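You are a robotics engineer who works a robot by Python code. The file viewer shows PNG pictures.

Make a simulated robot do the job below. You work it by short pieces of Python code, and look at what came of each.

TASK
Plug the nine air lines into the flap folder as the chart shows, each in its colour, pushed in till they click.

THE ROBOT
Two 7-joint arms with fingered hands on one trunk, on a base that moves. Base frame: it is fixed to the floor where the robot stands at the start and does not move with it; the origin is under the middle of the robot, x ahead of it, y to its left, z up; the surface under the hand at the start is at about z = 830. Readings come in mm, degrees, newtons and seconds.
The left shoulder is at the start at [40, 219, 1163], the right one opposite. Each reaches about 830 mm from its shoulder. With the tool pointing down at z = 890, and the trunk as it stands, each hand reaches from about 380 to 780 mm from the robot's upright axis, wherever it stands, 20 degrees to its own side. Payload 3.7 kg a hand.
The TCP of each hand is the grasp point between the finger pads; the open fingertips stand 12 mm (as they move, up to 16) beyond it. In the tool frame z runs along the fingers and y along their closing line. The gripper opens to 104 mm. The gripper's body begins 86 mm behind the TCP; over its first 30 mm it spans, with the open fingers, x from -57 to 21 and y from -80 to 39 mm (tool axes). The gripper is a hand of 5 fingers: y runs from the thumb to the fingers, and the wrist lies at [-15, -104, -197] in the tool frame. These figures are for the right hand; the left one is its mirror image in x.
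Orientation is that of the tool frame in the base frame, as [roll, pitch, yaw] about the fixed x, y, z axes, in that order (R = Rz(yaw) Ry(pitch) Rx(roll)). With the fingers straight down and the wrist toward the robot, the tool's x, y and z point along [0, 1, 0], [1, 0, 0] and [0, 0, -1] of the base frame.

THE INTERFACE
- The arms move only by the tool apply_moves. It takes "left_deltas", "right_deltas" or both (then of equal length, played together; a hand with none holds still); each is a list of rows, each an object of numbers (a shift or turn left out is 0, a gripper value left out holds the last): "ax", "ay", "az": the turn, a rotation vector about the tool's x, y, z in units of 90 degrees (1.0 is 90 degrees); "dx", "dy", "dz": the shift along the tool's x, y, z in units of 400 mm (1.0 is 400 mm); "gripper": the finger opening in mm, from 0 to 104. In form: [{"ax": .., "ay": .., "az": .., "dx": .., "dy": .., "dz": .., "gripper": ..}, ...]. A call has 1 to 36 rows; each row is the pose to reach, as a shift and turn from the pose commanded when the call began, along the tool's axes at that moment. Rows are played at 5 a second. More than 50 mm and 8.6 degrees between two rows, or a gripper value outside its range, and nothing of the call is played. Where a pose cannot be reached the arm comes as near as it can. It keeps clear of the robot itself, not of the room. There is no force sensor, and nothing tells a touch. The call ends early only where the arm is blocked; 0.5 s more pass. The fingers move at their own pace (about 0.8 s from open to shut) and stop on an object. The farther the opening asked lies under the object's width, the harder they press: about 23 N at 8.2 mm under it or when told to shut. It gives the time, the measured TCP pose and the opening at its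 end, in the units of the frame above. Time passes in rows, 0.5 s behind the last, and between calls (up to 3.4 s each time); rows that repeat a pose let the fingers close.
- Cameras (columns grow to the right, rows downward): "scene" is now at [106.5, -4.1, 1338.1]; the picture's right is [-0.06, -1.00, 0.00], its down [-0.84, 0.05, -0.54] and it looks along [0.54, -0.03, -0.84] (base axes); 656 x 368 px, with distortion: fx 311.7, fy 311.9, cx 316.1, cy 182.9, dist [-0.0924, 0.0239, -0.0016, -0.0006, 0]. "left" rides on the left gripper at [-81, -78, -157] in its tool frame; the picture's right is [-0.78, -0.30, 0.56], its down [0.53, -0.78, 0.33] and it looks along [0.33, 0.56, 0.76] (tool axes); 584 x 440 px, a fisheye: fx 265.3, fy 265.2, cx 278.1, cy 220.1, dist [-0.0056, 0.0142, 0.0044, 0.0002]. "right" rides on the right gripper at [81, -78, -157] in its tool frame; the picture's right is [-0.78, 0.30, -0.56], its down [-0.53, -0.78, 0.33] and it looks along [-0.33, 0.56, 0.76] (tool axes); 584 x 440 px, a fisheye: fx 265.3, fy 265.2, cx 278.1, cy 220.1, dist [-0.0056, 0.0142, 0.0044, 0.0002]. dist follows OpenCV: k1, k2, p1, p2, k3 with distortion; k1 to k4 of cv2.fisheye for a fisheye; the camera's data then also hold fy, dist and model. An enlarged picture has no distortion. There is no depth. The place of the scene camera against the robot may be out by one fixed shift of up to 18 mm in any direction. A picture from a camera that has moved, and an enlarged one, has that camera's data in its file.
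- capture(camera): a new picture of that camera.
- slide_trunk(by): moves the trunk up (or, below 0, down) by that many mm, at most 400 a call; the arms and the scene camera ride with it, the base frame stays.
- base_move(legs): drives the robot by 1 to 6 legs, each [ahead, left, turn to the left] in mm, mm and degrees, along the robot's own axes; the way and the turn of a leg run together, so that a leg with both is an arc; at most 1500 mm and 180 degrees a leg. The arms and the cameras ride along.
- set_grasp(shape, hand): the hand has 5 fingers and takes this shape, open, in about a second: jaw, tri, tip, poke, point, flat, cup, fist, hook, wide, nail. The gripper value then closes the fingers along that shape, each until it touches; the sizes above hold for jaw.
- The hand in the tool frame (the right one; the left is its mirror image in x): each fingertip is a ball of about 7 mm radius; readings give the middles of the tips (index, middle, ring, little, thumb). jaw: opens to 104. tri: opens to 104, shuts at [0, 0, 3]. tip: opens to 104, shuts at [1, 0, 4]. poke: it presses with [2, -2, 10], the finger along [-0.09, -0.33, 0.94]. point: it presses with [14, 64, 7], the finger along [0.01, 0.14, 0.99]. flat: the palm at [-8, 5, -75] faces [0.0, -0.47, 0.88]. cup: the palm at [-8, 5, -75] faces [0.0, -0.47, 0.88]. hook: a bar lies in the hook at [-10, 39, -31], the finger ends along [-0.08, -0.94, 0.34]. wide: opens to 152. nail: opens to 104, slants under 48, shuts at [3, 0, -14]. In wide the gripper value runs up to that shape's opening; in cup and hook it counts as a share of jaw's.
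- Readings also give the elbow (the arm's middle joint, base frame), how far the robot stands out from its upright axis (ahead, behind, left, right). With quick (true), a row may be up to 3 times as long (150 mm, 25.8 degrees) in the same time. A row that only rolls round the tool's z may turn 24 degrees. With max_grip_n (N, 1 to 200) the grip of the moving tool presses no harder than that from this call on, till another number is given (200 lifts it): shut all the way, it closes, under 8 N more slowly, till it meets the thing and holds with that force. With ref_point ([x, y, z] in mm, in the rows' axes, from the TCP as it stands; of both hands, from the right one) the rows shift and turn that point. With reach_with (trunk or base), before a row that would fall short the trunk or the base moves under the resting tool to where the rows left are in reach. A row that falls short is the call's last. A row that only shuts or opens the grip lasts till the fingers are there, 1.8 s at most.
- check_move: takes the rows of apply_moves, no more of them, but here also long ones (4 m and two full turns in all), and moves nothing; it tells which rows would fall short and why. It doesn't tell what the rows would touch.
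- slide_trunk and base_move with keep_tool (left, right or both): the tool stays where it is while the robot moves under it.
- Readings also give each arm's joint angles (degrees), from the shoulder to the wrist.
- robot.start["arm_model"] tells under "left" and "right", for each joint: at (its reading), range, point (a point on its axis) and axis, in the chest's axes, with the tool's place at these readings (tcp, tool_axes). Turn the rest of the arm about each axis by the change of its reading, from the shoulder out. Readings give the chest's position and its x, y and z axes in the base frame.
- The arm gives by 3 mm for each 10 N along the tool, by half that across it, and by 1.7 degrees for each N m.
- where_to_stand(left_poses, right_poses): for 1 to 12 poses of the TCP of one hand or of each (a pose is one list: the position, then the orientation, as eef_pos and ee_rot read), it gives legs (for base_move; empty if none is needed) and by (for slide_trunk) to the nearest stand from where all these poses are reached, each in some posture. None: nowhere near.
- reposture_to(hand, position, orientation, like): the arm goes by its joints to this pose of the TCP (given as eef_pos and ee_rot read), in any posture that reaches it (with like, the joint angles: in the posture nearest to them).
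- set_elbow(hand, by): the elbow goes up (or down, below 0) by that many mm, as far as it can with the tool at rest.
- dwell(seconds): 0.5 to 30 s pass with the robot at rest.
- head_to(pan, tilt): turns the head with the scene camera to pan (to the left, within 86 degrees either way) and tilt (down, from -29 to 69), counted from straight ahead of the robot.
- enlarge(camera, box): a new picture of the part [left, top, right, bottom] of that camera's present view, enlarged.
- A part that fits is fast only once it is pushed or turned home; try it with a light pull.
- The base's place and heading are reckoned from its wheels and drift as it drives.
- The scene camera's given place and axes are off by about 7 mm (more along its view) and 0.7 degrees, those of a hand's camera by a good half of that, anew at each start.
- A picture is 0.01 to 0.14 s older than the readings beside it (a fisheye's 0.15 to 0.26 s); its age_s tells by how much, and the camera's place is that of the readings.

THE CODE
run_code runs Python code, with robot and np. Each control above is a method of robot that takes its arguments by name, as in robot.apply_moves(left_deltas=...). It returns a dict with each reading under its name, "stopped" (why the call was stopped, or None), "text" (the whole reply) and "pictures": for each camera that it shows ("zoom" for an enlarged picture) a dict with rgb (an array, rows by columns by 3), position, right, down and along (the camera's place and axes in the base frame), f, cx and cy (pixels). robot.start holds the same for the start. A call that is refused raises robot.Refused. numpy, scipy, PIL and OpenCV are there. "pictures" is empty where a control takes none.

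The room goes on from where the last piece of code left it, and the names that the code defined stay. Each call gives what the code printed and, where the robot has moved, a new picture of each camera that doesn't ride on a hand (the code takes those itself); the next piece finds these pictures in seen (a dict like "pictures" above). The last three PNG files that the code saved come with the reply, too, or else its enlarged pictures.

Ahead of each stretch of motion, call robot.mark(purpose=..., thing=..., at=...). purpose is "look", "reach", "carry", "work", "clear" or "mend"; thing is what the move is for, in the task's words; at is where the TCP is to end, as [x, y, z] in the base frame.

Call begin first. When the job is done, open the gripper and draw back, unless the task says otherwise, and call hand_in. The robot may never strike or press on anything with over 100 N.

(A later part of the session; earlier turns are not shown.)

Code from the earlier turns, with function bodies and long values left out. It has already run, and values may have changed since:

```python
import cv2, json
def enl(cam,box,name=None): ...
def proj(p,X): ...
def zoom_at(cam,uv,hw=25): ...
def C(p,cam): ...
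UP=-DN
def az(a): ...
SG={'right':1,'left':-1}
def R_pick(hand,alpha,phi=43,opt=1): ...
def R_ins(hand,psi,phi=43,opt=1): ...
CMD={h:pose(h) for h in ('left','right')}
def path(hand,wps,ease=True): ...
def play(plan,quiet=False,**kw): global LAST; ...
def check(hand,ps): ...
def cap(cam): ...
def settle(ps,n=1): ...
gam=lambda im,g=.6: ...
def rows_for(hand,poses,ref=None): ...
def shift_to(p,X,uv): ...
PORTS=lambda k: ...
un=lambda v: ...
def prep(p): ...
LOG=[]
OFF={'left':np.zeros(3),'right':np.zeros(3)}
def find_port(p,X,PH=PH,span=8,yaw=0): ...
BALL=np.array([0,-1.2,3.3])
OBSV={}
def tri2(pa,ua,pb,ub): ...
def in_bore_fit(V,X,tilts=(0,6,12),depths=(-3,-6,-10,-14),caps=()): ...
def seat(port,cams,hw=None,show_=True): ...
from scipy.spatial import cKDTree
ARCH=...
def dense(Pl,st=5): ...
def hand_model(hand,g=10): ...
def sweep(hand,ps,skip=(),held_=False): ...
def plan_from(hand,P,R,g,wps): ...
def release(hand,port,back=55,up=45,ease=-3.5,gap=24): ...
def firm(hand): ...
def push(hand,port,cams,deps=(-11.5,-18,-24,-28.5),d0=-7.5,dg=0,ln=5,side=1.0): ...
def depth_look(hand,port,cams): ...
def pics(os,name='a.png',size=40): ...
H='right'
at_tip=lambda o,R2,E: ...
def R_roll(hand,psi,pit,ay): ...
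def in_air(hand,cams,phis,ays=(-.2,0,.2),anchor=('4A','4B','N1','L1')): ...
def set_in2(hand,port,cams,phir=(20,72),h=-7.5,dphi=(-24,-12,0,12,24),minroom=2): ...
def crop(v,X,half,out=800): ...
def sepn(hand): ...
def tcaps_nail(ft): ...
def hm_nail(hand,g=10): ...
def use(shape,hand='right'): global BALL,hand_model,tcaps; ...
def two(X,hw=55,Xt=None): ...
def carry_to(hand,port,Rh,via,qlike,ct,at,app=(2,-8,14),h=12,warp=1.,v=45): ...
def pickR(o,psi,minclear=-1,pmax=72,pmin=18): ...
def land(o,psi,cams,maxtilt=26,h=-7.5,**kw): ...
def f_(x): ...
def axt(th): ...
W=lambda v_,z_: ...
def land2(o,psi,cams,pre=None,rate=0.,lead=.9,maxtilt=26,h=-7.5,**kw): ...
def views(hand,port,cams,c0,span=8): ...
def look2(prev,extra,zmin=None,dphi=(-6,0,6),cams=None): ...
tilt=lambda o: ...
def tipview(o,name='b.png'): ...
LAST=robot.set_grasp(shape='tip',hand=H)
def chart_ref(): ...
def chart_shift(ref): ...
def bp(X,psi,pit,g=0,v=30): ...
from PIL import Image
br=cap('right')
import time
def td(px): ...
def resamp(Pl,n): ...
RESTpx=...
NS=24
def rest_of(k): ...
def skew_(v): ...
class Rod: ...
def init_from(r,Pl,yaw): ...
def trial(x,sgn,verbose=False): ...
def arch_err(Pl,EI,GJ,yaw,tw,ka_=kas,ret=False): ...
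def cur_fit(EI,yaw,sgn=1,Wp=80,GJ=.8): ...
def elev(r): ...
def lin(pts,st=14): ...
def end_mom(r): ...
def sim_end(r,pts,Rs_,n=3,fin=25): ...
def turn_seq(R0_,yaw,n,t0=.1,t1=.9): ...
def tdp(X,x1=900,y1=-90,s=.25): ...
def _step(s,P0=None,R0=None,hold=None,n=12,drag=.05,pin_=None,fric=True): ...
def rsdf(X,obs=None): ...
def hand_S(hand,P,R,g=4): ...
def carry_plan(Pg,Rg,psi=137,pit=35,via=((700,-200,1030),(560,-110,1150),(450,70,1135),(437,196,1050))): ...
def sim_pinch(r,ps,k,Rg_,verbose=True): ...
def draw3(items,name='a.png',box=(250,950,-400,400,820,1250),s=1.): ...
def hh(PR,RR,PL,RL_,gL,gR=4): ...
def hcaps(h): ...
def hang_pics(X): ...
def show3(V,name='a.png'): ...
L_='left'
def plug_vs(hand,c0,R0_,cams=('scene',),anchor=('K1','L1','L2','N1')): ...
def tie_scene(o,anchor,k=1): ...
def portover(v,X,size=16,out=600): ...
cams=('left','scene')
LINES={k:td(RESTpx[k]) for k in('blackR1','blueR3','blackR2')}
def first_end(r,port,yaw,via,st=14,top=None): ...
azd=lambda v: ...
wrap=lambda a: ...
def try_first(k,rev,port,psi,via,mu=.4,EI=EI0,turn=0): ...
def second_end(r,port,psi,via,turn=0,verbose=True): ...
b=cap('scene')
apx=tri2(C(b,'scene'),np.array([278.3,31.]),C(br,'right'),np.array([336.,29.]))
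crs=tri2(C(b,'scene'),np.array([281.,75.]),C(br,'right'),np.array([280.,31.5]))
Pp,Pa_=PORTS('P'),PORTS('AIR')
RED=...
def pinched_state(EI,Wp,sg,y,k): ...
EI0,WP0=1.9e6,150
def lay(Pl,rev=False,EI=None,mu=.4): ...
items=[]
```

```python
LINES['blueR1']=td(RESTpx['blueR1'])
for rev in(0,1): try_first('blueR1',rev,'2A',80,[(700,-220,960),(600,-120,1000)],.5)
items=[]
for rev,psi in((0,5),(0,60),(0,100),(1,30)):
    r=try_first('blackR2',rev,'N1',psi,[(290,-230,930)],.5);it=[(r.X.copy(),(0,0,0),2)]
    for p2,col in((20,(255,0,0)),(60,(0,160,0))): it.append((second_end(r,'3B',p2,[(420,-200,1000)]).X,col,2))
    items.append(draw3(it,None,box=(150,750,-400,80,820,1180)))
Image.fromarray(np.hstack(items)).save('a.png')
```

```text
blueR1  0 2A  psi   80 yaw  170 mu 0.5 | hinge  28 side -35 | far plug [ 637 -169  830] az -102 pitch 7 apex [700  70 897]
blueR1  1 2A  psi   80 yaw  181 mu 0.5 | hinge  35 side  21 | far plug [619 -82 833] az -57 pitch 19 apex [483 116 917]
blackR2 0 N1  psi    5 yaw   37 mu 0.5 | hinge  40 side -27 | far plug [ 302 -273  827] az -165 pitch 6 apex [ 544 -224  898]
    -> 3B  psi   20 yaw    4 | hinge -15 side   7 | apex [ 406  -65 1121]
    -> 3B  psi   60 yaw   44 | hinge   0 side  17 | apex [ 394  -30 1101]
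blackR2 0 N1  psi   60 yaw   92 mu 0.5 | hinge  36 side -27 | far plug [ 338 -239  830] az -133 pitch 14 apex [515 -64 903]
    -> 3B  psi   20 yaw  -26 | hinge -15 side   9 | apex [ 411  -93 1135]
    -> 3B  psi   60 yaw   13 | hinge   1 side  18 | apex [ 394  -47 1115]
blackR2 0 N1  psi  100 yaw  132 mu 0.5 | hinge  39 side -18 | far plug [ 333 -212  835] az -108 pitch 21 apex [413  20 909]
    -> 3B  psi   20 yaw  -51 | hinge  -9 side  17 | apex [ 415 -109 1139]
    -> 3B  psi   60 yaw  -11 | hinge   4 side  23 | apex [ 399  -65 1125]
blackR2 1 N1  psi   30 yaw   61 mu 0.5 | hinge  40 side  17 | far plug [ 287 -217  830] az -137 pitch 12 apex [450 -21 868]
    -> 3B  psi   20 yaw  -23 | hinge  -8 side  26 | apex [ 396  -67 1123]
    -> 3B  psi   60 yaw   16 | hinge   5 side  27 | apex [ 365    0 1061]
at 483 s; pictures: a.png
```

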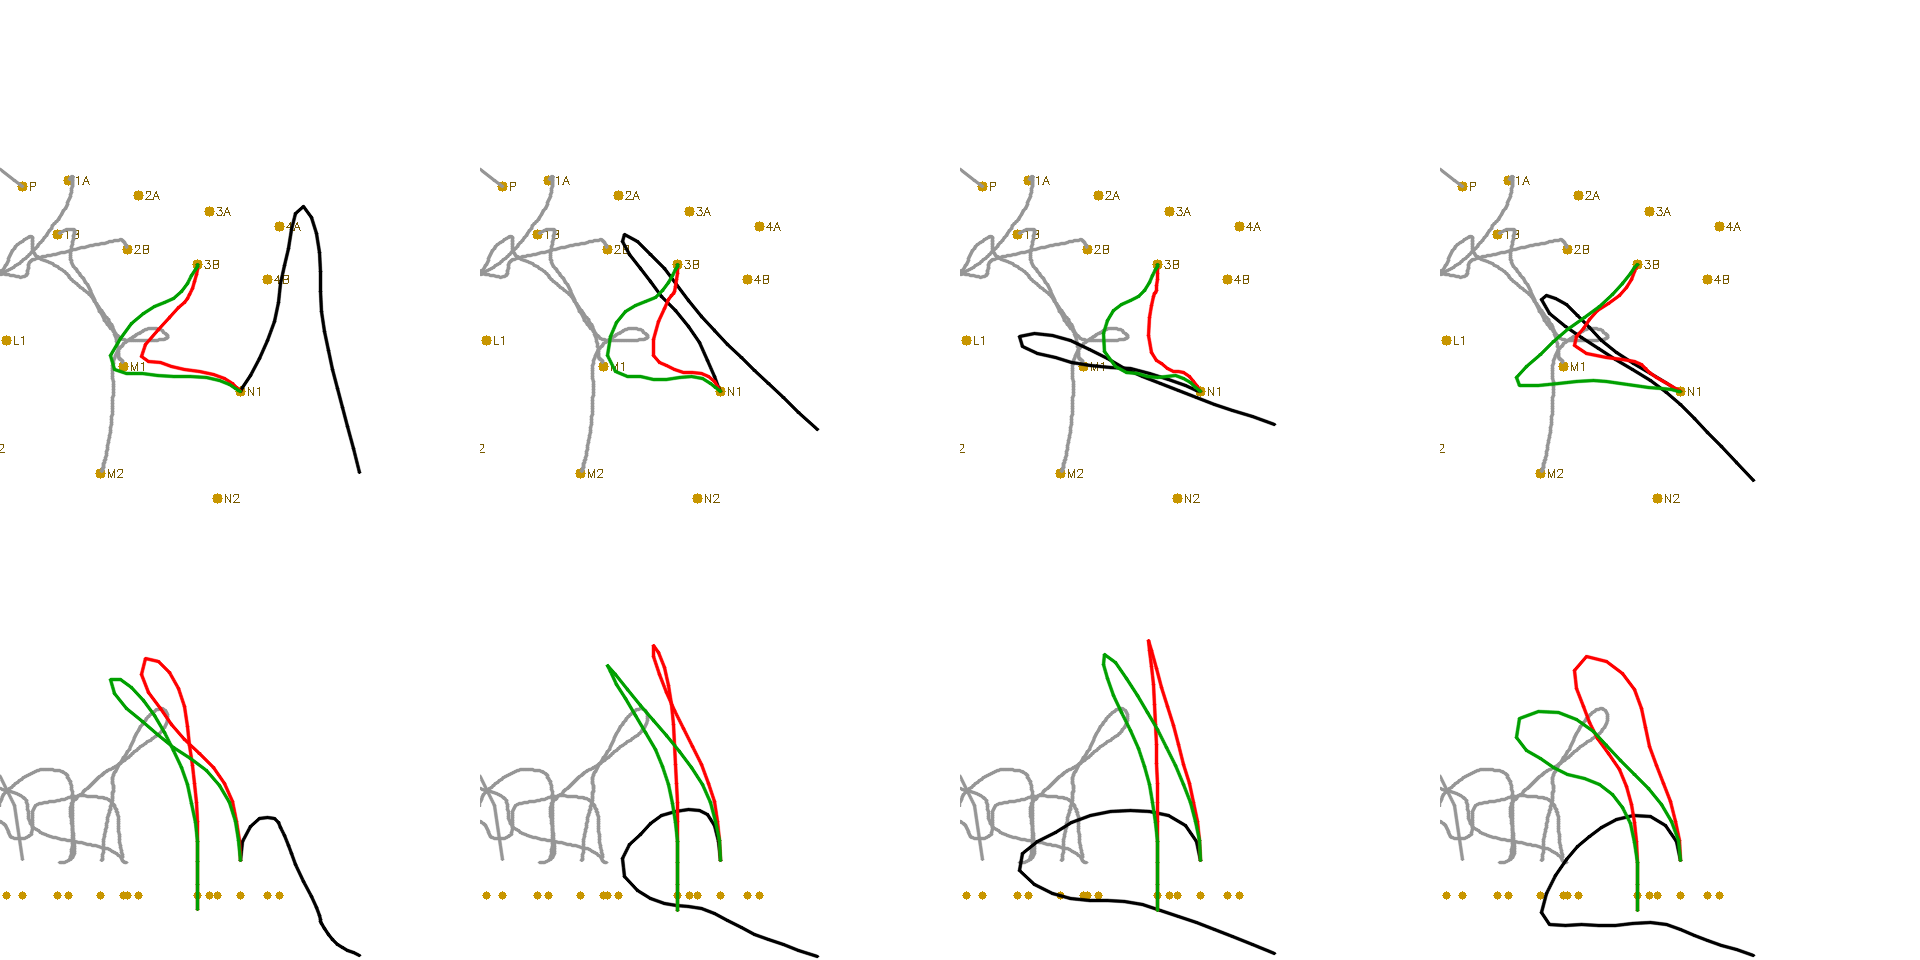

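```python
def via_for(k,rev,port):
    r=lay(LINES[k],rev);c_=r.P0-r.R0[:,0]*22.5;X=PORTS(port);m=c_*.45+X*.55;return [(m[0],m[1],965)]
t0=time.time()
for k,ports in(('blackR1',(('N1',(30,70)),('3B',(10,50)),('4B',(10,45,80)))),('blackR2',(('4B',(10,45,80)),)),('blueR3',(('N2',(45,80)),('3A',(-10,80)),('4A',(-10,40,80)))),('blueR2',(('N2',(60,100)),('3A',(80,)),('4A',(40,80))))):
    for port,psis in ports:
        for psi in psis:
            for rev in(0,1): try_first(k,rev,port,psi,via_for(k,rev,port),.5)
print(time.time()-t0)
```

```text
blackR1 0 N1  psi   30 yaw  126 mu 0.5 | hinge  42 side -20 | far plug [ 423 -309  831] az -121 pitch 18 apex [ 557 -103  925]
blackR1 1 N1  psi   30 yaw  124 mu 0.5 | hinge   9 side -50 | far plug [ 556 -139  831] az 81 pitch 21 apex [ 438 -352  900]
blackR1 0 N1  psi   70 yaw  166 mu 0.5 | hinge  24 side -39 | far plug [ 471 -317  832] az -101 pitch 19 apex [548 -83 922]
blackR1 1 N1  psi   70 yaw  164 mu 0.5 | hinge  37 side -18 | far plug [ 476 -202  834] az -80 pitch 27 apex [485  -5 989]
blackR1 0 3B  psi   10 yaw  106 mu 0.5 | hinge  43 side -27 | far plug [ 503 -319  828] az -131 pitch 6 apex [ 679 -133  883]
blackR1 1 3B  psi   10 yaw  104 mu 0.5 | hinge  29 side -30 | far plug [ 545 -154  832] az 157 pitch 30 apex [ 613 -270 1030]
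blackR1 0 3B  psi   50 yaw  146 mu 0.5 | hinge  23 side -45 | far plug [ 526 -320  828] az -120 pitch 7 apex [ 677 -112  876]
blackR1 1 3B  psi   50 yaw  144 mu 0.5 | hinge  45 side  -1 | far plug [ 557 -193  833] az -98 pitch 18 apex [602  40 934]
blackR1 0 4B  psi   10 yaw  106 mu 0.5 | hinge  49 side -11 | far plug [ 498 -338  827] az -126 pitch 5 apex [ 660 -144  886]
blackR1 1 4B  psi   10 yaw  104 mu 0.5 | hinge  41 side  -2 | far plug [ 537 -267  832] az -116 pitch 20 apex [619 -57 961]
blackR1 0 4B  psi   45 yaw  141 mu 0.5 | hinge  39 side -31 | far plug [ 521 -342  827] az -115 pitch 6 apex [ 652 -123  880]
blackR1 1 4B  psi   45 yaw  139 mu 0.5 | hinge  43 side  -6 | far plug [ 524 -254  835] az -114 pitch 22 apex [617 -51 963]
blackR1 0 4B  psi   80 yaw  176 mu 0.5 | hinge  26 side -42 | far plug [ 553 -321  828] az -107 pitch 7 apex [634 -79 884]
blackR1 1 4B  psi   80 yaw  174 mu 0.5 | hinge  41 side -14 | far plug [ 527 -257  835] az -89 pitch 21 apex [553 -14 915]
blackR2 0 4B  psi   10 yaw   42 mu 0.5 | hinge  17 side -46 | far plug [ 345 -289  827] az 178 pitch 4 apex [ 594 -327  878]
blackR2 1 4B  psi   10 yaw   41 mu 0.5 | hinge  22 side  32 | far plug [ 363 -218  834] az -145 pitch 18 apex [554 -54 889]
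blackR2 0 4B  psi   45 yaw   77 mu 0.5 | hinge  11 side -40 | far plug [ 377 -268  827] az -178 pitch 4 apex [ 629 -284  876]
blackR2 1 4B  psi   45 yaw   76 mu 0.5 | hinge  27 side  40 | far plug [ 336 -219  832] az -129 pitch 6 apex [467  -3 883]
blackR2 0 4B  psi   80 yaw  112 mu 0.5 | hinge  18 side -24 | far plug [ 382 -242  833] az -145 pitch 19 apex [ 598 -107  884]
blackR2 1 4B  psi   80 yaw  111 mu 0.5 | hinge  44 side  21 | far plug [ 331 -225  829] az -129 pitch 7 apex [454  -5 881]
blueR3  0 N2  psi   45 yaw  143 mu 0.5 | hinge -22 side -41 | far plug [ 410 -120  833] az 57 pitch -1 apex [ 264 -339  876]
blueR3  1 N2  psi   45 yaw  172 mu 0.5 | hinge  34 side  26 | far plug [ 339 -196  833] az -77 pitch 1 apex [279  52 902]
blueR3  0 N2  psi   80 yaw  178 mu 0.5 | hinge  16 side -42 | far plug [ 281 -217  828] az -156 pitch 6 apex [458 -60 927]
blueR3  1 N2  psi   80 yaw  207 mu 0.5 | hinge  37 side  25 | far plug [ 369 -194  835] az -48 pitch -5 apex [197   9 845]
blueR3  0 3A  psi  -10 yaw   88 mu 0.5 | hinge  37 side -28 | far plug [ 460 -253  827] az 177 pitch 3 apex [ 714 -241  899]
blueR3  1 3A  psi  -10 yaw  117 mu 0.5 | hinge  37 side  24 | far plug [ 522 -275  830] az -118 pitch 1 apex [687 -69 846]
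blueR3  0 3A  psi   80 yaw  178 mu 0.5 | hinge  -2 side -46 | far plug [ 499 -290  828] az -142 pitch 3 apex [ 727 -152  853]
blueR3  1 3A  psi   80 yaw  207 mu 0.5 | hinge  26 side   9 | far plug [ 591 -232  835] az -72 pitch 6 apex [525  22 887]
blueR3  0 4A  psi  -10 yaw   88 mu 0.5 | hinge  27 side -37 | far plug [ 484 -241  824] az 134 pitch 0 apex [ 665 -370  941]
blueR3  1 4A  psi  -10 yaw  117 mu 0.5 | hinge  33 side  30 | far plug [ 516 -312  827] az -127 pitch -1 apex [ 674 -102  864]
blueR3  0 4A  psi   40 yaw  138 mu 0.5 | hinge  25 side -39 | far plug [ 492 -285  827] az -167 pitch 1 apex [ 736 -222  903]
blueR3  1 4A  psi   40 yaw  167 mu 0.5 | hinge  30 side  17 | far plug [ 555 -291  829] az -95 pitch 9 apex [584 -35 893]
blueR3  0 4A  psi   80 yaw  178 mu 0.5 | hinge  14 side -44 | far plug [ 508 -287  828] az -147 pitch 3 apex [ 725 -146  886]
blueR3  1 4A  psi   80 yaw  207 mu 0.5 | hinge  28 side  24 | far plug [ 593 -251  835] az -54 pitch 7 apex [441 -40 891]
blueR2  0 N2  psi   60 yaw   -2 mu 0.5 | hinge  33 side -40 | far plug [ 526 -268  830] az -59 pitch 15 apex [ 451 -108  974]
blueR2  1 N2  psi   60 yaw   -2 mu 0.5 | hinge  29 side -41 | far plug [ 503 -296  828] az -48 pitch 7 apex [409 -69 874]
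blueR2  0 N2  psi  100 yaw   37 mu 0.5 | hinge   1 side -51 | far plug [ 526 -267  830] az -59 pitch 15 apex [ 452 -123  979]
blueR2  1 N2  psi  100 yaw   37 mu 0.5 | hinge  -3 side -51 | far plug [ 553 -273  834] az -40 pitch 24 apex [431 -72 923]
blueR2  0 3A  psi   80 yaw   17 mu 0.5 | hinge  37 side -28 | far plug [ 585 -234  833] az -98 pitch 1 apex [672 -15 871]
blueR2  1 3A  psi   80 yaw   17 mu 0.5 | hinge  18 side -42 | far plug [ 626 -288  828] az -97 pitch 9 apex [699 -50 887]
blueR2  0 4A  psi   40 yaw  -22 mu 0.5 | hinge  45 side   6 | far plug [ 577 -258  832] az -100 pitch 11 apex [654 -49 928]
blueR2  1 4A  psi   40 yaw  -22 mu 0.5 | hinge  42 side -16 | far plug [ 605 -330  828] az -100 pitch 9 apex [683 -99 904]
blueR2  0 4A  psi   80 yaw   17 mu 0.5 | hinge  38 side -16 | far plug [ 581 -249  835] az -91 pitch 24 apex [635 -40 936]
blueR2  1 4A  psi   80 yaw   17 mu 0.5 | hinge  35 side -28 | far plug [ 619 -293  828] az -87 pitch 10 apex [637 -50 904]
15.034827947616577
at 483 s; pictures: none, as the robot has not moved
```

```python
from itertools import groupby
for k,g in groupby(LOG,key=lambda o:(o['port'],o['hand'])):
    print(k,[(round(o['t'],1),round(o['phi']),round(o['tip'][2]),round(o['ft'][0][1]-o['ft'][4][1],1)) for o in g].__repr__().replace('np.float64','').replace(' ','')[:420])
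print(LAST['stands out'],LAST['head pan, tilt'],LAST['trunk travel left (down, up)'])
```

```text
('K2', 'left') [(44.9,35,11,(17.5)),(46.8,40,-1,(18.6)),(46.8,40,-1,(18.6)),(48.5,39,-8,(18.3)),(49.8,37,-11,(18.4))]
('2B', 'left') [(68.9,54,11,(-18.3)),(70.0,64,0,(-18.4)),(103.2,26,11,(19.3)),(108.0,118,12,(19.6)),(110.4,120,-4,(18.6)),(110.4,120,0,(18.6)),(112.3,123,-3,(15.2))]
('1B', 'left') [(143.4,28,12,(21.9)),(145.0,29,3,(22.1)),(147.0,29,-5,(22.4))]
('M2', 'left') [(164.9,50,9,(18.8)),(166.1,51,4,(18.8)),(167.6,50,-4,(18.5))]
('1A', 'left') [(188.3,41,11,(21.8)),(189.6,41,4,(21.8)),(191.3,42,-4,(23.0))]
('M1', 'left') [(226.6,45,10,(19.5)),(227.3,46,3,(19.5)),(228.7,46,-5,(19.8))]
('P', 'left') [(249.4,25,10,(22.9)),(249.4,59,10,(22.9)),(258.2,67,4,(22.8)),(260.0,69,-4,(23.5))]
('AIR', 'left') [(277.5,22,11,(22.8)),(279.0,24,4,(22.8)),(280.3,24,-4,(22.5))]
('2A', 'right') [(298.6,46,12,(24.0)),(356.4,26,12,(9.6))]
('K1', 'left') [(472.2,38,13,(21.7)),(473.9,42,0,(20.1)),(478.4,37,-5,(20.1))]
[519.0, 337.0, 481.0, 443.0] [-3.2, 57.3] [-412.0, 59.0]
at 483 s; pictures: none, as the robot has not moved
```

```python
lps=release(L_,'K1',back=50,up=40,ease=-2,gap=26);e=lps[-1]
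RLo=R_ins(L_,-80,18);PLo=np.array([445,285,1065.])
lps+=plan_from(L_,e[0],e[1],26,[(e[0]+[0,25,60],R_ins(L_,-92,28),26,35),(PLo,RLo,26,35)])
PR0,RR=CMD[H];Rt=R_pick(H,148,45)
rps=[(PR0,RR,30),(PR0,RR,44)]+plan_from(H,PR0,RR,44,[(PR0-RR[:,2]*30+[0,0,12],RR,44,18),((470,110,1115),RR,36,35),((440,-50,1160),R_ins(H,143,40,-1),26),((400,-205,1130),Rt,24)])
n=max(len(lps),len(rps));lps+=[lps[-1]]*(n-len(lps));rps+=[rps[-1]]*(n-len(rps))
t=robot.check_move(left_deltas=rows_for(L_,lps,CMD[L_]),right_deltas=rows_for(H,rps,CMD[H]))['text'].split('fingertips')[0];print(t,n);sweep(L_,lps,skip=('K1',));sweep(H,rps);print([int(hh(b_[0],b_[1],a[0],a[1],a[2],b_[2])) for a,b_ in zip(lps,rps)][:9])
def occl(hand,P,R,X,g=26):
    cam=P+R@np.array([81*SG[hand],-78,-157.]);S=hand_model(hand,g)[:-6];S=np.vstack([S,[0,g/2+7,3,8],[0,-g/2-7,3,8]]);Cc=P+S[:,:3]@R.T;d=un(X-cam);v=Cc-cam;return round((np.linalg.norm(v-np.outer(v@d,d),axis=1)-S[:,3])[v@d>0].min()),round(np.degrees(np.arccos(d@R@np.array([-.33*SG[hand],.56,.76]))))
print({k:occl(L_,PLo-[115,120,0],RLo,PORTS(k)+[0,0,15]) for k in('N1','N2','3A','3B','4A','4B','L1','L2')})
```

```text
every row is in reach
left  15
hard  19 19 38 65 85 99 99 99 99 99 99 99 99 99 99
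plugs 65 65 69 86 97 99 99 99 99 99 99 99 99 99 99
arch  29 29 52 73 77 83 91 99 99 99 99 99 99 99 99
tips  58 58 57 63 66 70 77 87 99 99 99 99 99 99 99
hard  99 99 99 99 99 99 99 99 99 99 99 99 99 99 99
plugs 88 88 97 99 99 99 99 99 99 99 99 99 99 99 99
arch  24 24 31 40 40 51 63 90 99 88 88 87 83 91 99
tips  34 33 48 63 82 90 99 99 99 85 77 72 67 81 99
[13, 9, 27, 43, 76, 113, 151, 189, 225]
{'N1': (59, 29), 'N2': (58, 22), '3A': (61, 47), '3B': (60, 42), '4A': (60, 43), '4B': (59, 39), 'L1': (62, 43), 'L2': (62, 33)}
at 483 s; pictures: scene
```

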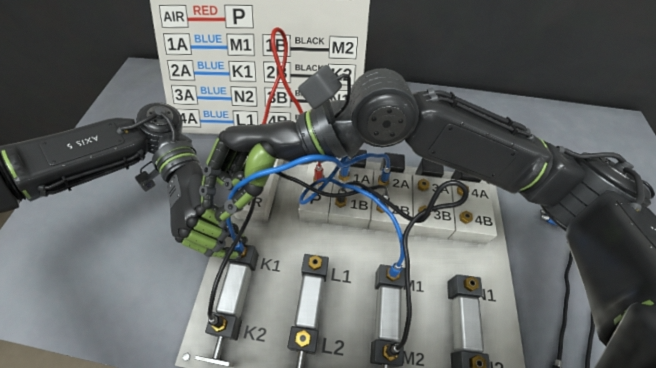

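```python
robot.mark(purpose='clear',thing='blue air line 2A-K1',at=list(rps[5][0]))
play({L_:lps[:6],H:rps[:6]});z=enl('scene',[170,90,400,260]);Image.fromarray(np.hstack([cv2.resize(z['rgb'],(int(z['rgb'].shape[1]*660/z['rgb'].shape[0]),660)),cv2.resize(cap('right')['rgb'],(876,660))])).save('a.png')
```

```text
left t 485.4 pos [458.  252.6 967.7] err [-1.59  1.47 -2.02] rot err 0.52 gap 29.1 q [ 73.  56. -86.  97. -32.  96.  18.] elbow [362.5, 569.4, 1116.8] chest z 1173.9
right t 485.4 pos [ 463.9  140.7 1079.4] err [ 0.76  4.74 -7.12] rot err 0.95 gap 37.5 q [ 62.  39. -56. 119. 103. -55.  41.] elbow [408.4, -307.5, 1062.7] chest z 1173.9
at 486 s; pictures: scene
```

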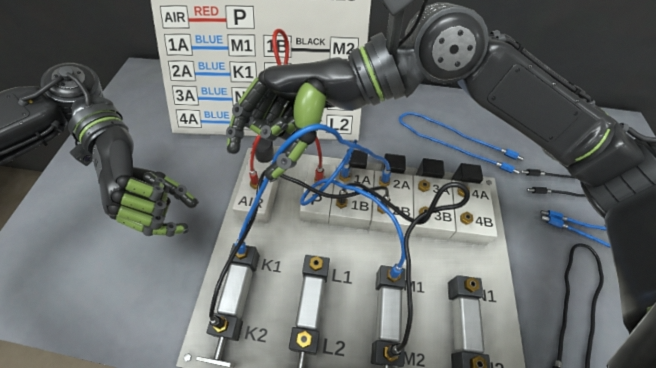

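```python
z=enl('scene',[200,90,400,260]);Image.fromarray(cv2.resize(z['rgb'],None,fx=1.6,fy=1.6,interpolation=cv2.INTER_CUBIC)).save('a.png');Image.fromarray(cv2.resize(cap('right')['rgb'],(1168,880),interpolation=cv2.INTER_CUBIC)).save('b.png');Image.fromarray(cv2.resize(cap('left')['rgb'],(1168,880),interpolation=cv2.INTER_CUBIC)).save('c.png')
print(np.array(LAST['right_fingertips']),LAST['right_eef_pos'],CMD[H][0]);print(robot.check_move(right_deltas=[{'dx':0}])['text'])
```

```text
[[ -0.6  24.5   3.5]
 [ -8.9  -3.8 -47.4]
 [-24.3  -7.3 -55.7]
 [-35.9  -7.2 -61.5]
 [ -8.1 -25.7   2.1]] [463.9, 140.7, 1079.4] [ 463.14  135.96 1086.52]
every row is in reach
right fingertips at the last pose, as now bent (base frame): [[482.0, 158.0, 1086.0], [495.0, 103.0, 1108.0], [505.0, 90.0, 1100.0], [512.0, 81.0, 1094.0], [445.0, 117.0, 1085.0]]
at 486 s; pictures: scene, a.png, b.png, c.png
```

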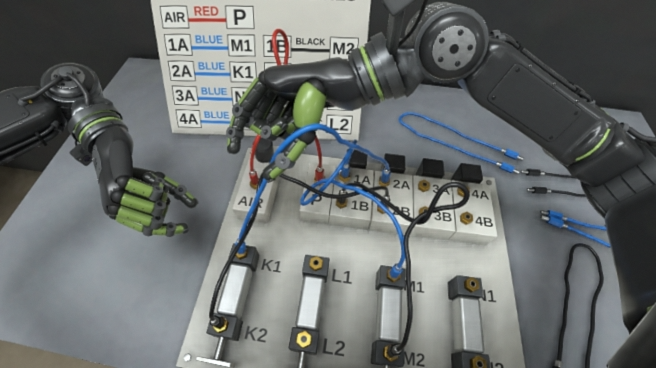

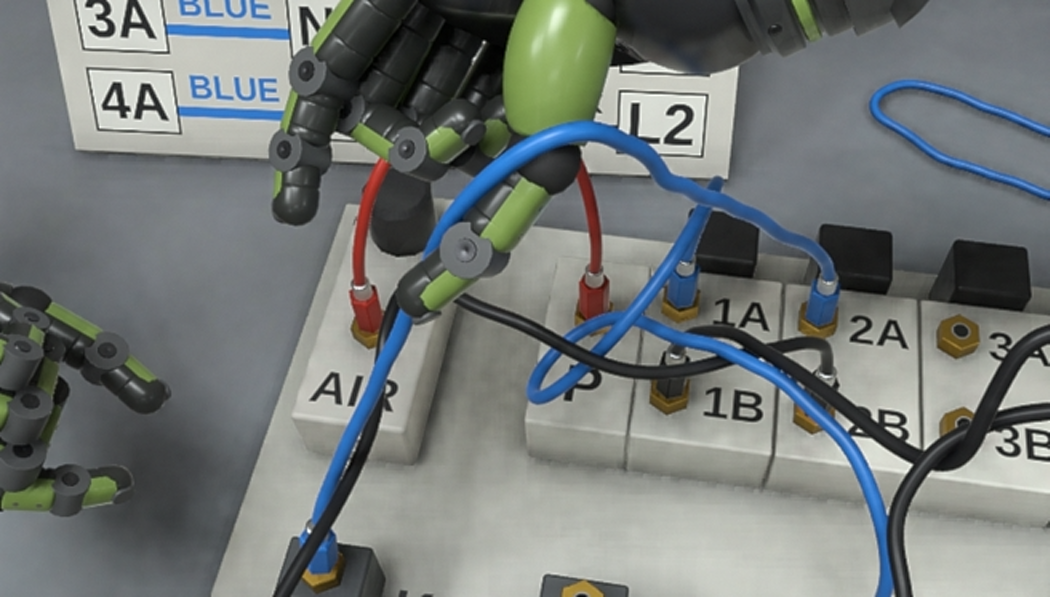

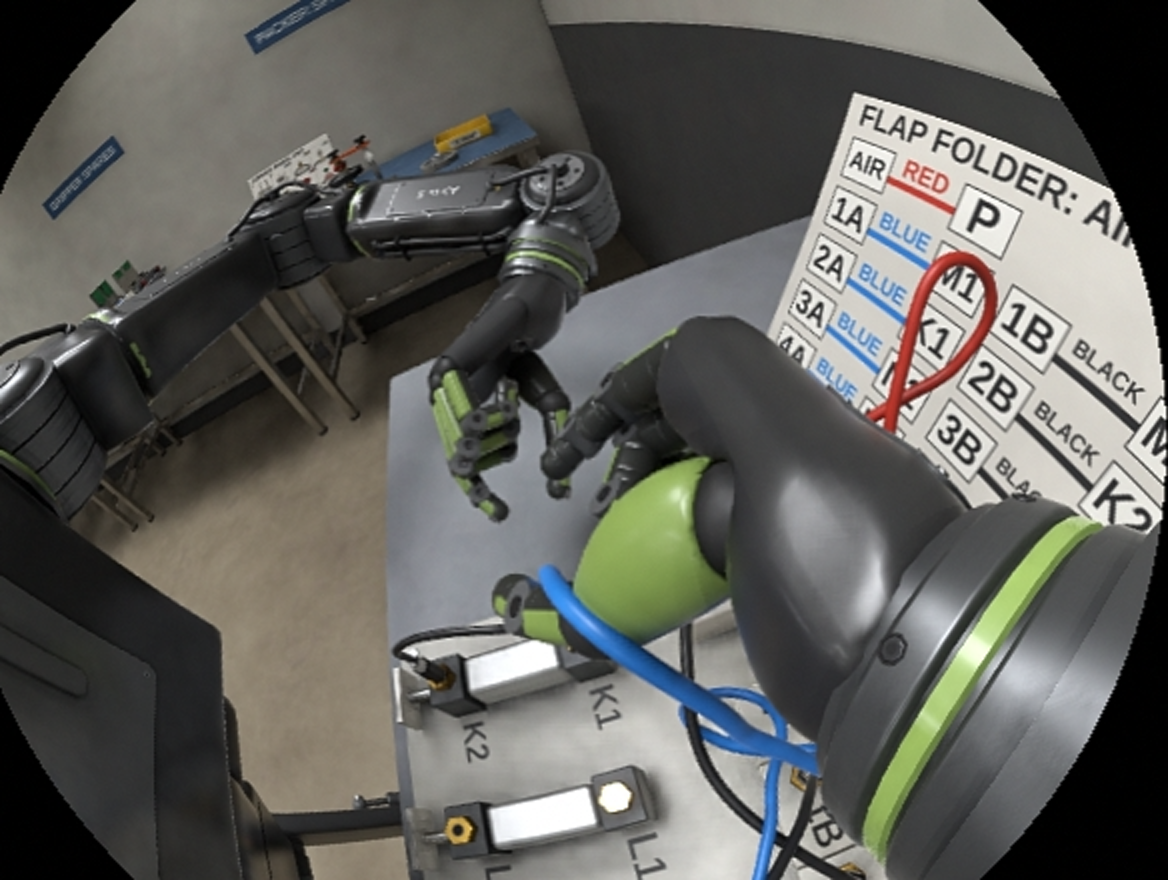

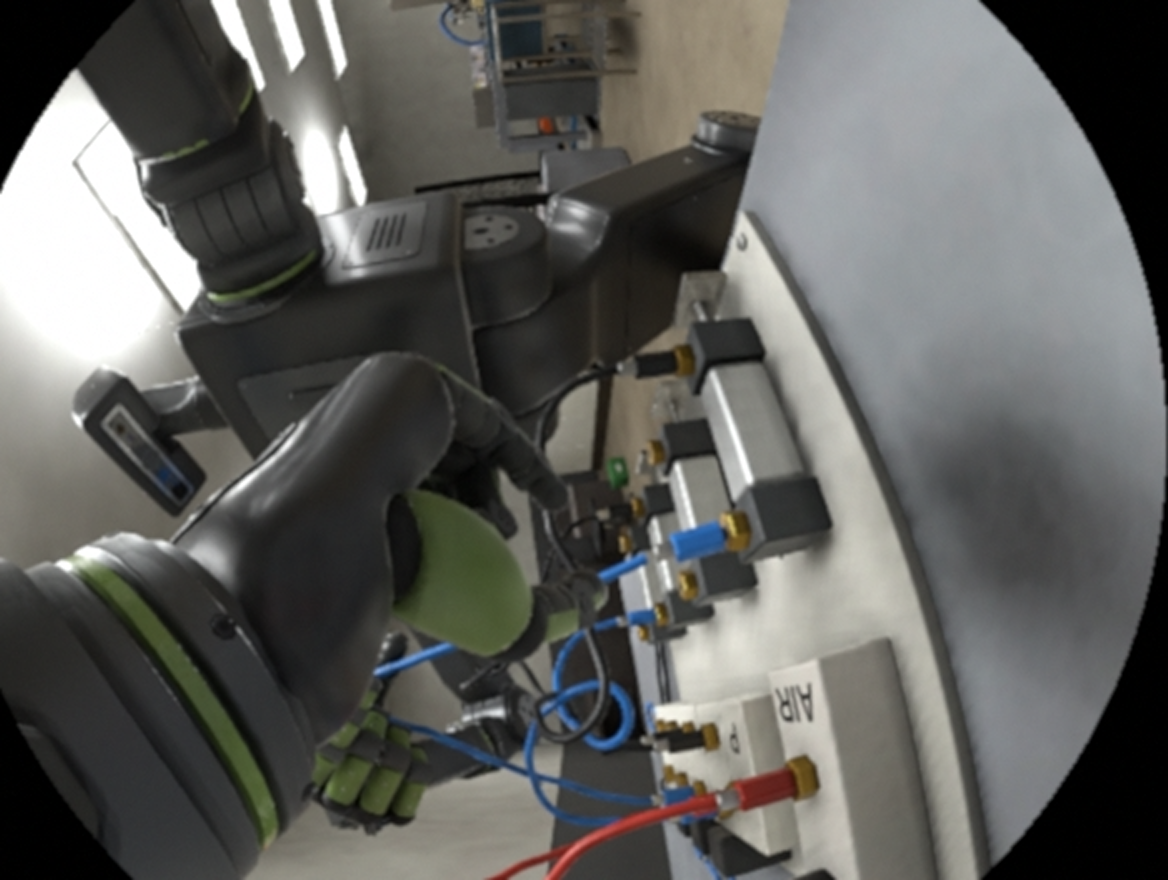

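```python
P,RR=CMD[H]
wps=[(P+[3,3,-36],RR,36,20),((486,126,1042),R_ins(H,137,58,-1),36,20),((500,112,1046),R_ins(H,137,80,-1),36,20),((498,100,1095),R_ins(H,137,82,-1),36,20)]
ps=path(H,wps);t=check(H,ps);print(t,len(ps));sweep(H,ps)
if 'every row' in t:
    robot.mark(purpose='mend',thing='blue air line 2A-K1, tube off the right thumb',at=list(ps[-1][0]))
    play({H:ps,L_:lps[6:6+len(ps)]});print(np.array(LAST['right_fingertips'])[[0,4]])
    z=enl('scene',[200,90,400,260]);Image.fromarray(cv2.resize(z['rgb'],None,fx=1.6,fy=1.6,interpolation=cv2.INTER_CUBIC)).save('a.png');Image.fromarray(cv2.resize(cap('left')['rgb'],(1168,880),interpolation=cv2.INTER_CUBIC)).save('c.png')
```

```text
every row is in reach
right  11
hard  99 99 99 99 99 99 99 99 99 99 99
plugs 99 99 99 99 99 99 99 99 99 99 99
arch  41 31 31 31 29 31 35 41 52 66 80
tips  74 59 53 46 40 38 37 37 51 68 83
right t 488.8 pos [ 501.3  101.1 1096.5] err [3.3 1.1 1.5] rot err 0.43 gap 38.0 q [ 89.  33. -64. 123.  82. -80.  46.] elbow [453.6, -276.9, 1177.3] chest z 1176.4
left t 488.8 pos [ 444.3  283.9 1063.7] err [-0.7 -1.1 -1.3] rot err 0.43 gap 29.1 q [ 72.  78. -76. 112. -19.  85.  10.] elbow [256.9, 625.4, 1156.4] chest z 1176.4
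[[ -0.6  24.5   3.5]
 [  0.5 -25.9   2. ]]
at 489 s; pictures: scene, a.png, c.png
```

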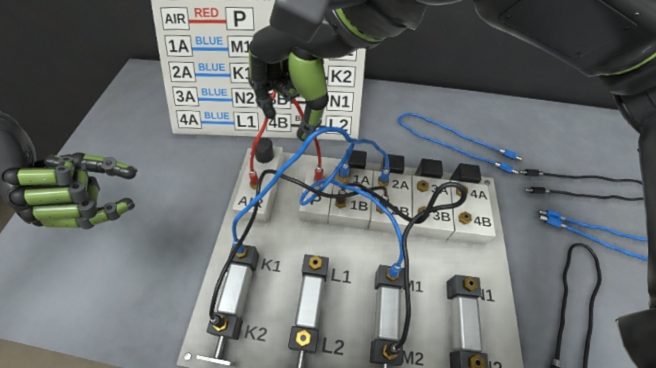

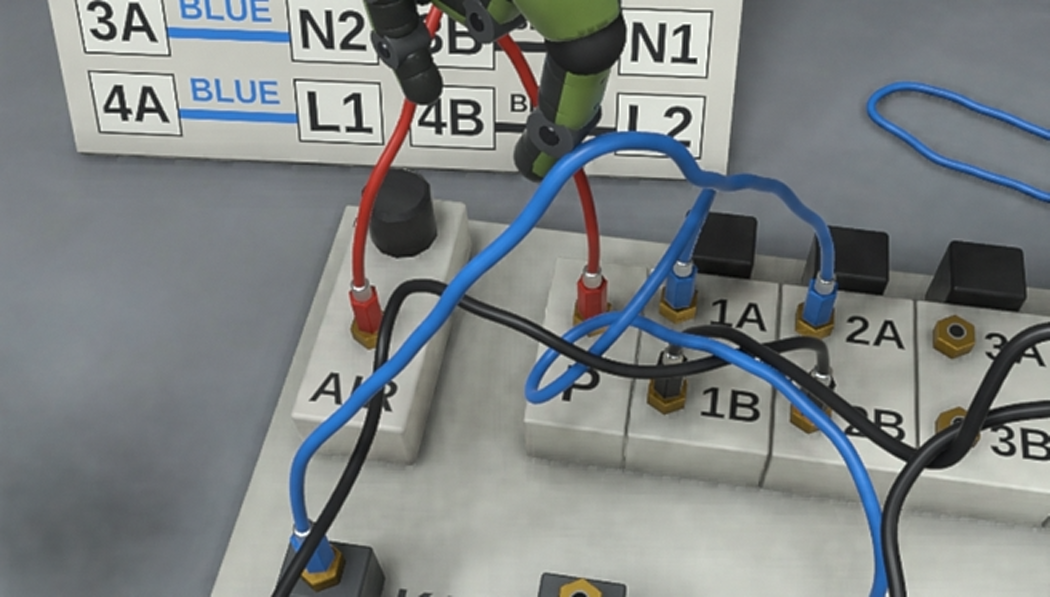

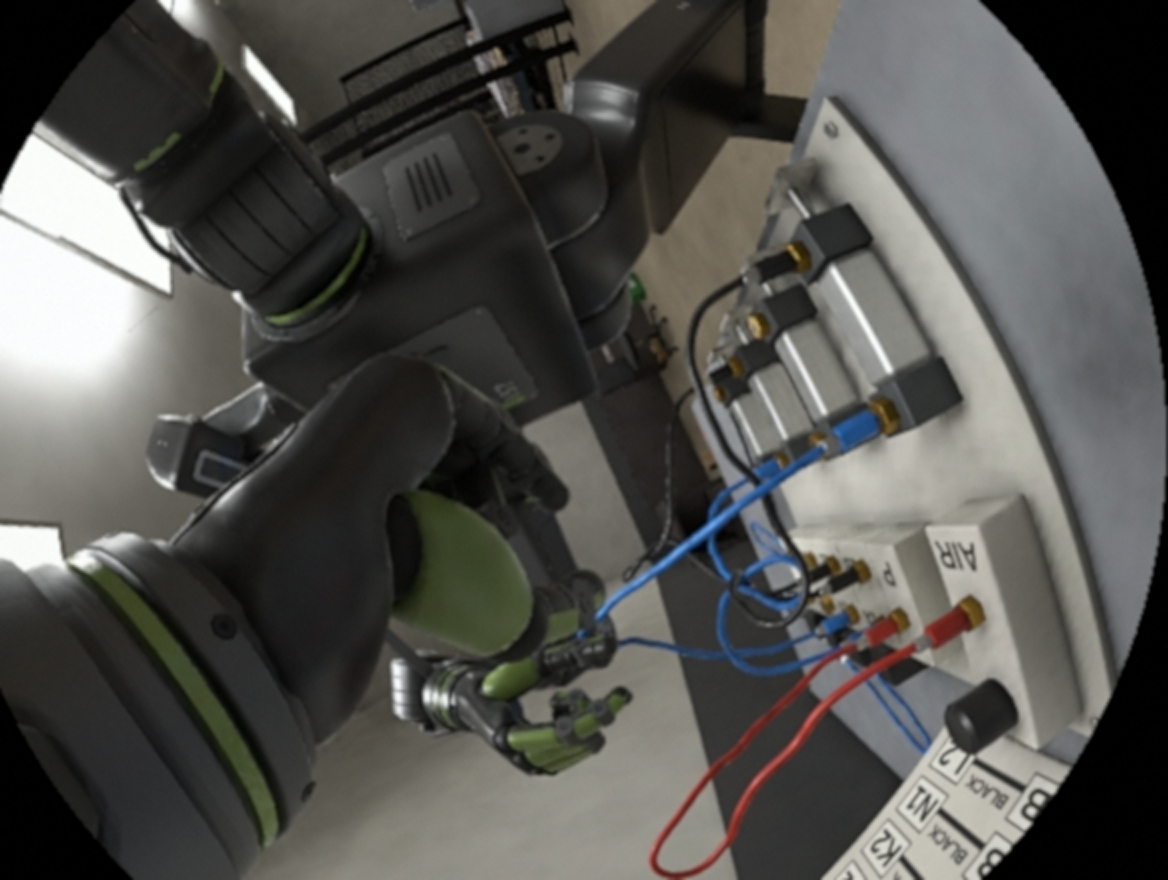

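```python
ARCH['2A']=np.array([PORTS('2A')+[0,0,36],(548,-52,975),(520,-15,1040),(480,20,1095),(465,55,1115),(455,95,1075),(445,150,1010),(436,190,965),PORTS('K1')+[0,0,36]])
wps=[((506,100,1160),R_ins(H,137,78,-1),30,35),((480,0,1195),R_ins(H,140,62,-1),26),((425,-130,1175),R_ins(H,145,50,-1),24),((400,-205,1130),Rt,24)]
ps=path(H,wps);t=check(H,ps);print(t,len(ps));sweep(H,ps)
if 'every row' in t:
    robot.mark(purpose='reach',thing='black air line for 3B-N1',at=[285,-325,1130])
    play({H:ps})
    b=cap('scene');bl=cap('left');z1=enl('scene',[215,100,415,262]);z2=enl('left',[280,200,460,350])
    Image.fromarray(cv2.resize(z1['rgb'],None,fx=1.5,fy=1.5,interpolation=cv2.INTER_CUBIC)).save('a.png');Image.fromarray(cv2.resize(gam(z2['rgb'],.8),None,fx=1.5,fy=1.5,interpolation=cv2.INTER_CUBIC)).save('b.png');print(z1['rgb'].shape,z2['rgb'].shape)
```

```text
every row is in reach
right  10
hard  99 99 99 99 99 99 99 99 99 99
plugs 99 99 99 99 99 99 99 99 99 99
arch  29 59 69 89 99 99 99 99 99 99
tips  25 47 49 69 83 98 99 95 94 99
right t 491.9 pos [ 400.8 -204.2 1130.4] err [0.8 0.8 0.4] rot err 0.32 gap 24.0 q [ 52.  89. -35. 106. 149. -94. -14.] elbow [195.5, -435.5, 1179.6] chest z 1175.7
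(373, 656, 3) (584, 584, 3)
at 492 s; pictures: scene, a.png, b.png
```

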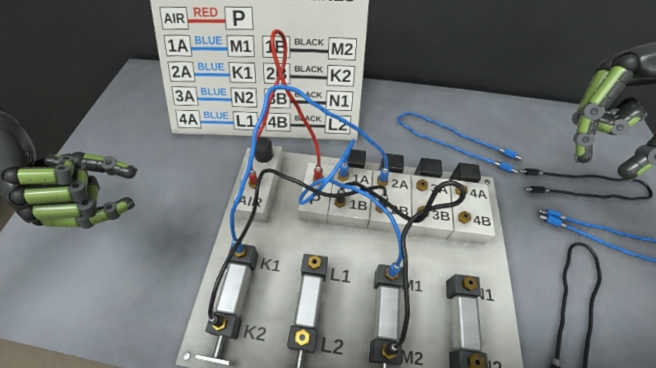

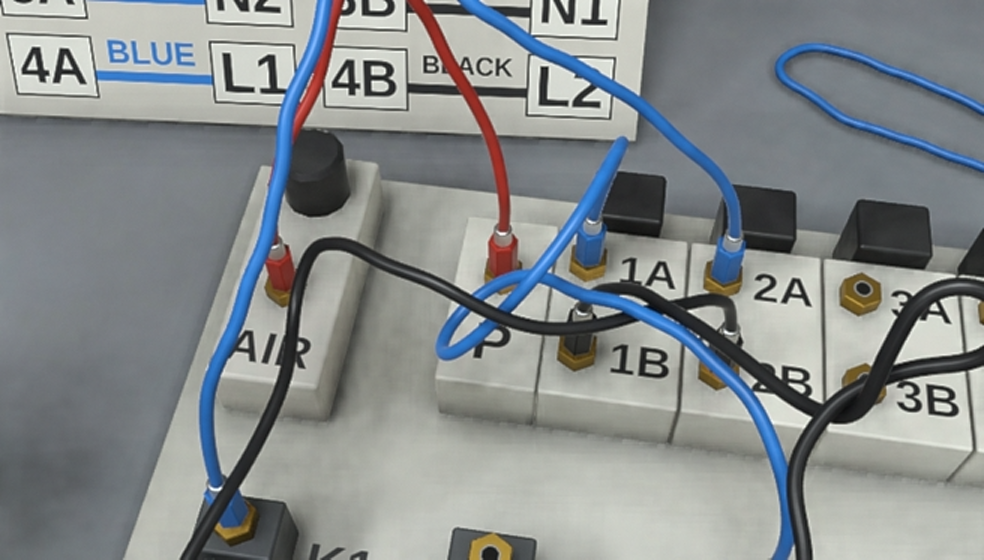

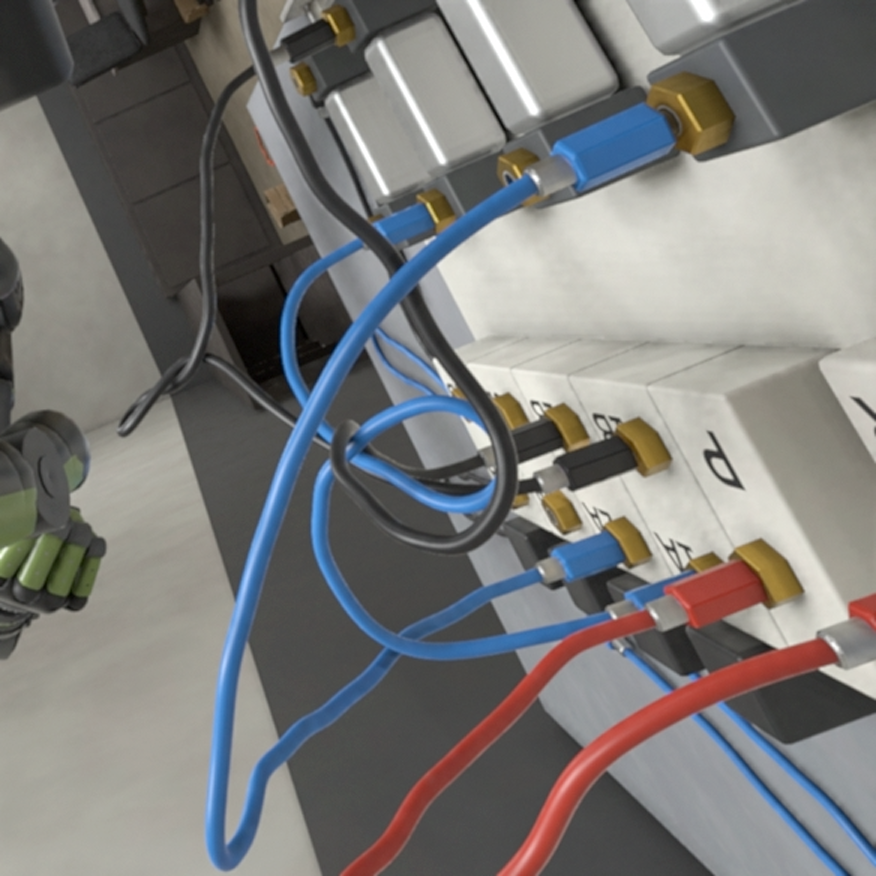

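```python
ims=[]
for k in('K1','2A','P','1B'):
    z=prep(C(zoom_at('left',proj(C(bl,'left'),PORTS(k)+[0,0,8]),30),'left'));uv,q=find_port(z,PORTS(k),span=12);z=shift_to(z,PORTS(k),uv) if q>.25 else z;ims.append(crop(z,PORTS(k)+[0,0,6],20,480)[0]);print(k,q)
Image.fromarray(np.hstack(ims)).save('a.png');_=seat('K1',('left','scene'));Image.fromarray(np.hstack(_)).save('b.png');_=seat('2A',('left','scene'))
```

```text
K1 0.5240786075592041
2A 0.45058682560920715
P 0.42865094542503357
1B 0.5082558393478394
K1 tip [ -0.2  -0.1 -10.3] axis [-0.01  0.03 -1.  ] [(134, 148), (63, 100)] [0.54, 0.34]
2A tip [  0.3  -0.2 -13.6] axis [ 0.03 -0.04 -1.  ] [(65, 81), (86, 96)] [0.46, 0.35]
at 492 s; pictures: a.png, b.png
```

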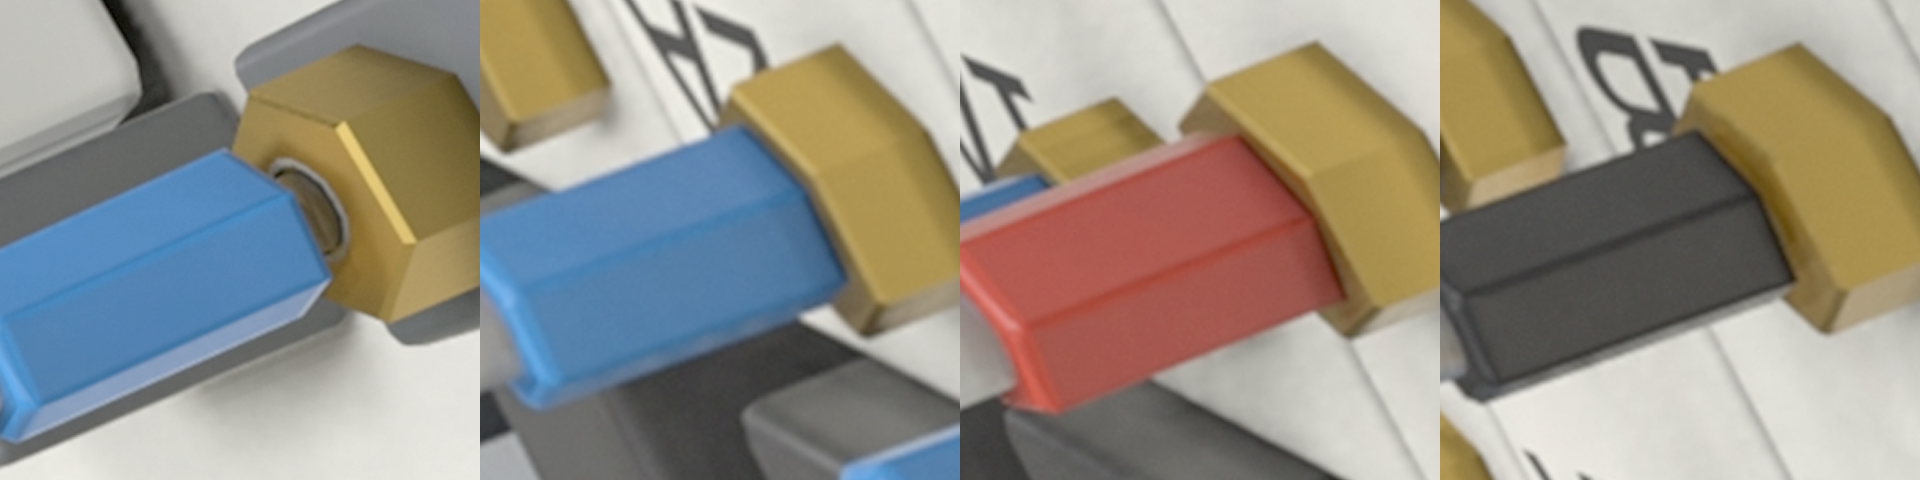

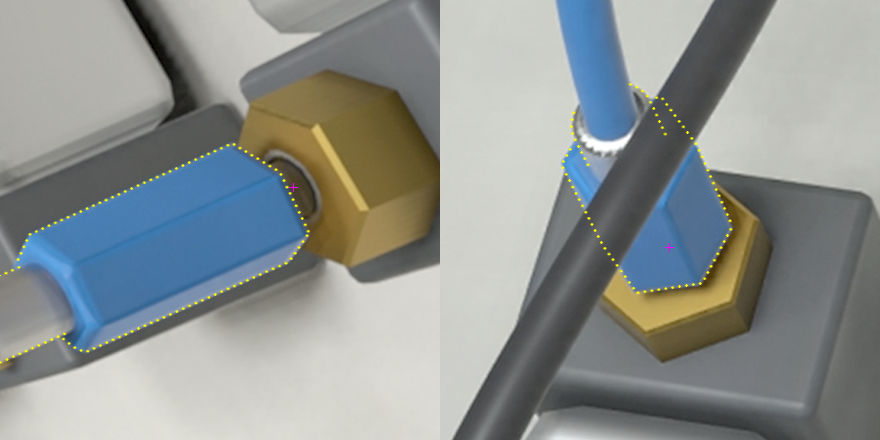

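```python
X=PORTS('K1');b=cap('scene');V=[]
for cam,bb in(('left',bl),('scene',b)):
    p=prep(C(zoom_at(cam,proj(C(bb,cam),X+[0,0,12]),34),cam));uv,q=find_port(p,X,span=10);V.append(shift_to(p,X,uv) if q>.25 else p)
c,Rr,s_,cost=in_bore_fit(V,X,tilts=(0,),depths=(-8,-11));nz=azd(Rr[:,2]);print('flat normals',[round(wrap(nz+k)) for k in range(0,360,60)])
ARCH['2A']=np.array([PORTS('2A')+[0,0,36],(565,-55,965),(580,-10,1000),(590,50,1030),(592,105,1045),(560,140,1035),(500,165,1005),(450,186,965),PORTS('K1')+[0,0,36]])
cand=[wrap(nz+k+90) for k in range(0,360,60)];psiK=min(cand,key=lambda a:abs(a+97));psiK=float(np.clip(psiK,-118,-78));print(psiK)
RK=R_ins(L_,psiK,38);shK=np.array([-1.4,.9,-.6]);PK=c+[0,0,3]-RK@BALL-OFF[L_]-shK
ps=settle(path(L_,[(PK-RK[:,2]*62+[0,0,10],RK,26,40),(PK-RK[:,2]*14,RK,26,16)]));t=check(L_,ps);print(t,len(ps));sweep(L_,ps,skip=('K1',))
if 'every row' in t:
    robot.mark(purpose='mend',thing='blue air line plug in port K1, press home again',at=list(PK))
    play({L_:ps});OBSV['scene']=cap('scene');o=depth_look(L_,'K1',('left','scene'));print(o['sh'],o['ct']-BALL);pics([o])
```

```text
flat normals [6, 66, 126, -174, -114, -54]
-83.69398480001394
every row is in reach
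left  8
hard  99 99 96 76 63 50 36 36
plugs 99 99 83 70 62 54 47 47
arch  99 78 57 48 41 32 25 25
tips  95 67 46 34 24 17 14 14
left t 494.3 pos [431.8 200.5 912. ] err [-2.44 -0.87 -2.23] rot err 0.33 gap 29.2 q [ 68.  60. -88. 114. -45.  69.  24.] elbow [340.2, 580.8, 1111.6] chest z 1172.8
depth -9.7 axis [-0.02  0.03 -1.  ] [(128, 153), (48, 74)] q [0.31 0.3 ] tips [ -0.1  21.4   3.4   1.3 -20.6   2. ] along [-10.4, -13.1] phi 36
[-1.24  0.49 -0.4 ] [-2.41  0.25 15.21]
at 494 s; pictures: scene, a.png
```

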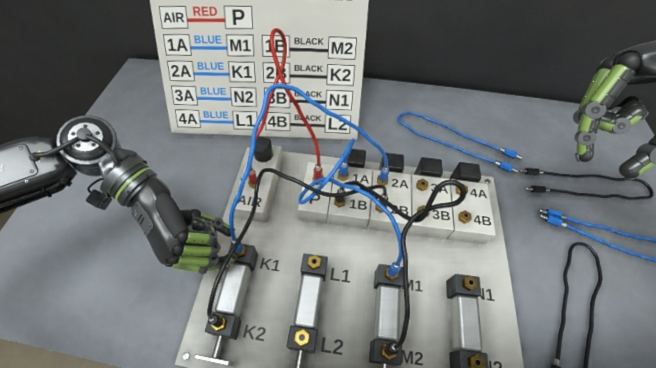

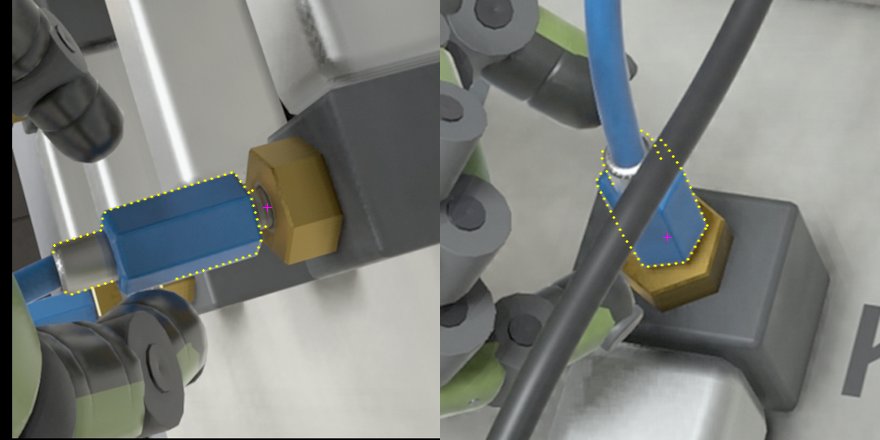

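```python
P,R=CMD[L_];Pg2=P+R@(o['ct']-BALL)+[0,0,3.5];ps=path(L_,[(Pg2,R,24,7)]);ps+=[ps[-1],(Pg2,R,0),(Pg2,R,0)];play({L_:ps},max_grip_n=200)
if firm(L_):
    o8=push(L_,'K1',cams,deps=(-14,-19,-23,-26),d0=-9.7,ln=4,side=.8);pics([o8]);tipview(o8)
```

```text
left t 496.6 pos [432.7 191.5 905. ] err [-2.44  0.59 -1.47] rot err 0.33 gap 8.5 q [ 68.  58. -89. 113. -46.  68.  25.] elbow [346.1, 575.1, 1104.2] chest z 1172.8
tips [ -1.    9.2   4.4  -0.5 -14.4   3. ]
left t 497.9 pos [433.4 187.5 894.9] err [-2.74 -3.52  4.56] rot err 0.24 gap 5.0 q [ 66.  56. -89. 109. -43.  70.  23.] elbow [355.2, 571.7, 1094.6] chest z 1174.5
depth -12.9 axis [-0.09  0.06 -0.99] [(17, 37)] q [0.24 0.3 ] tips [-0.9  7.5  4.   7.  -5.3 -0.5] along [10.1, 0.9] phi 34
at 498 s; pictures: scene, a.png, b.png
```

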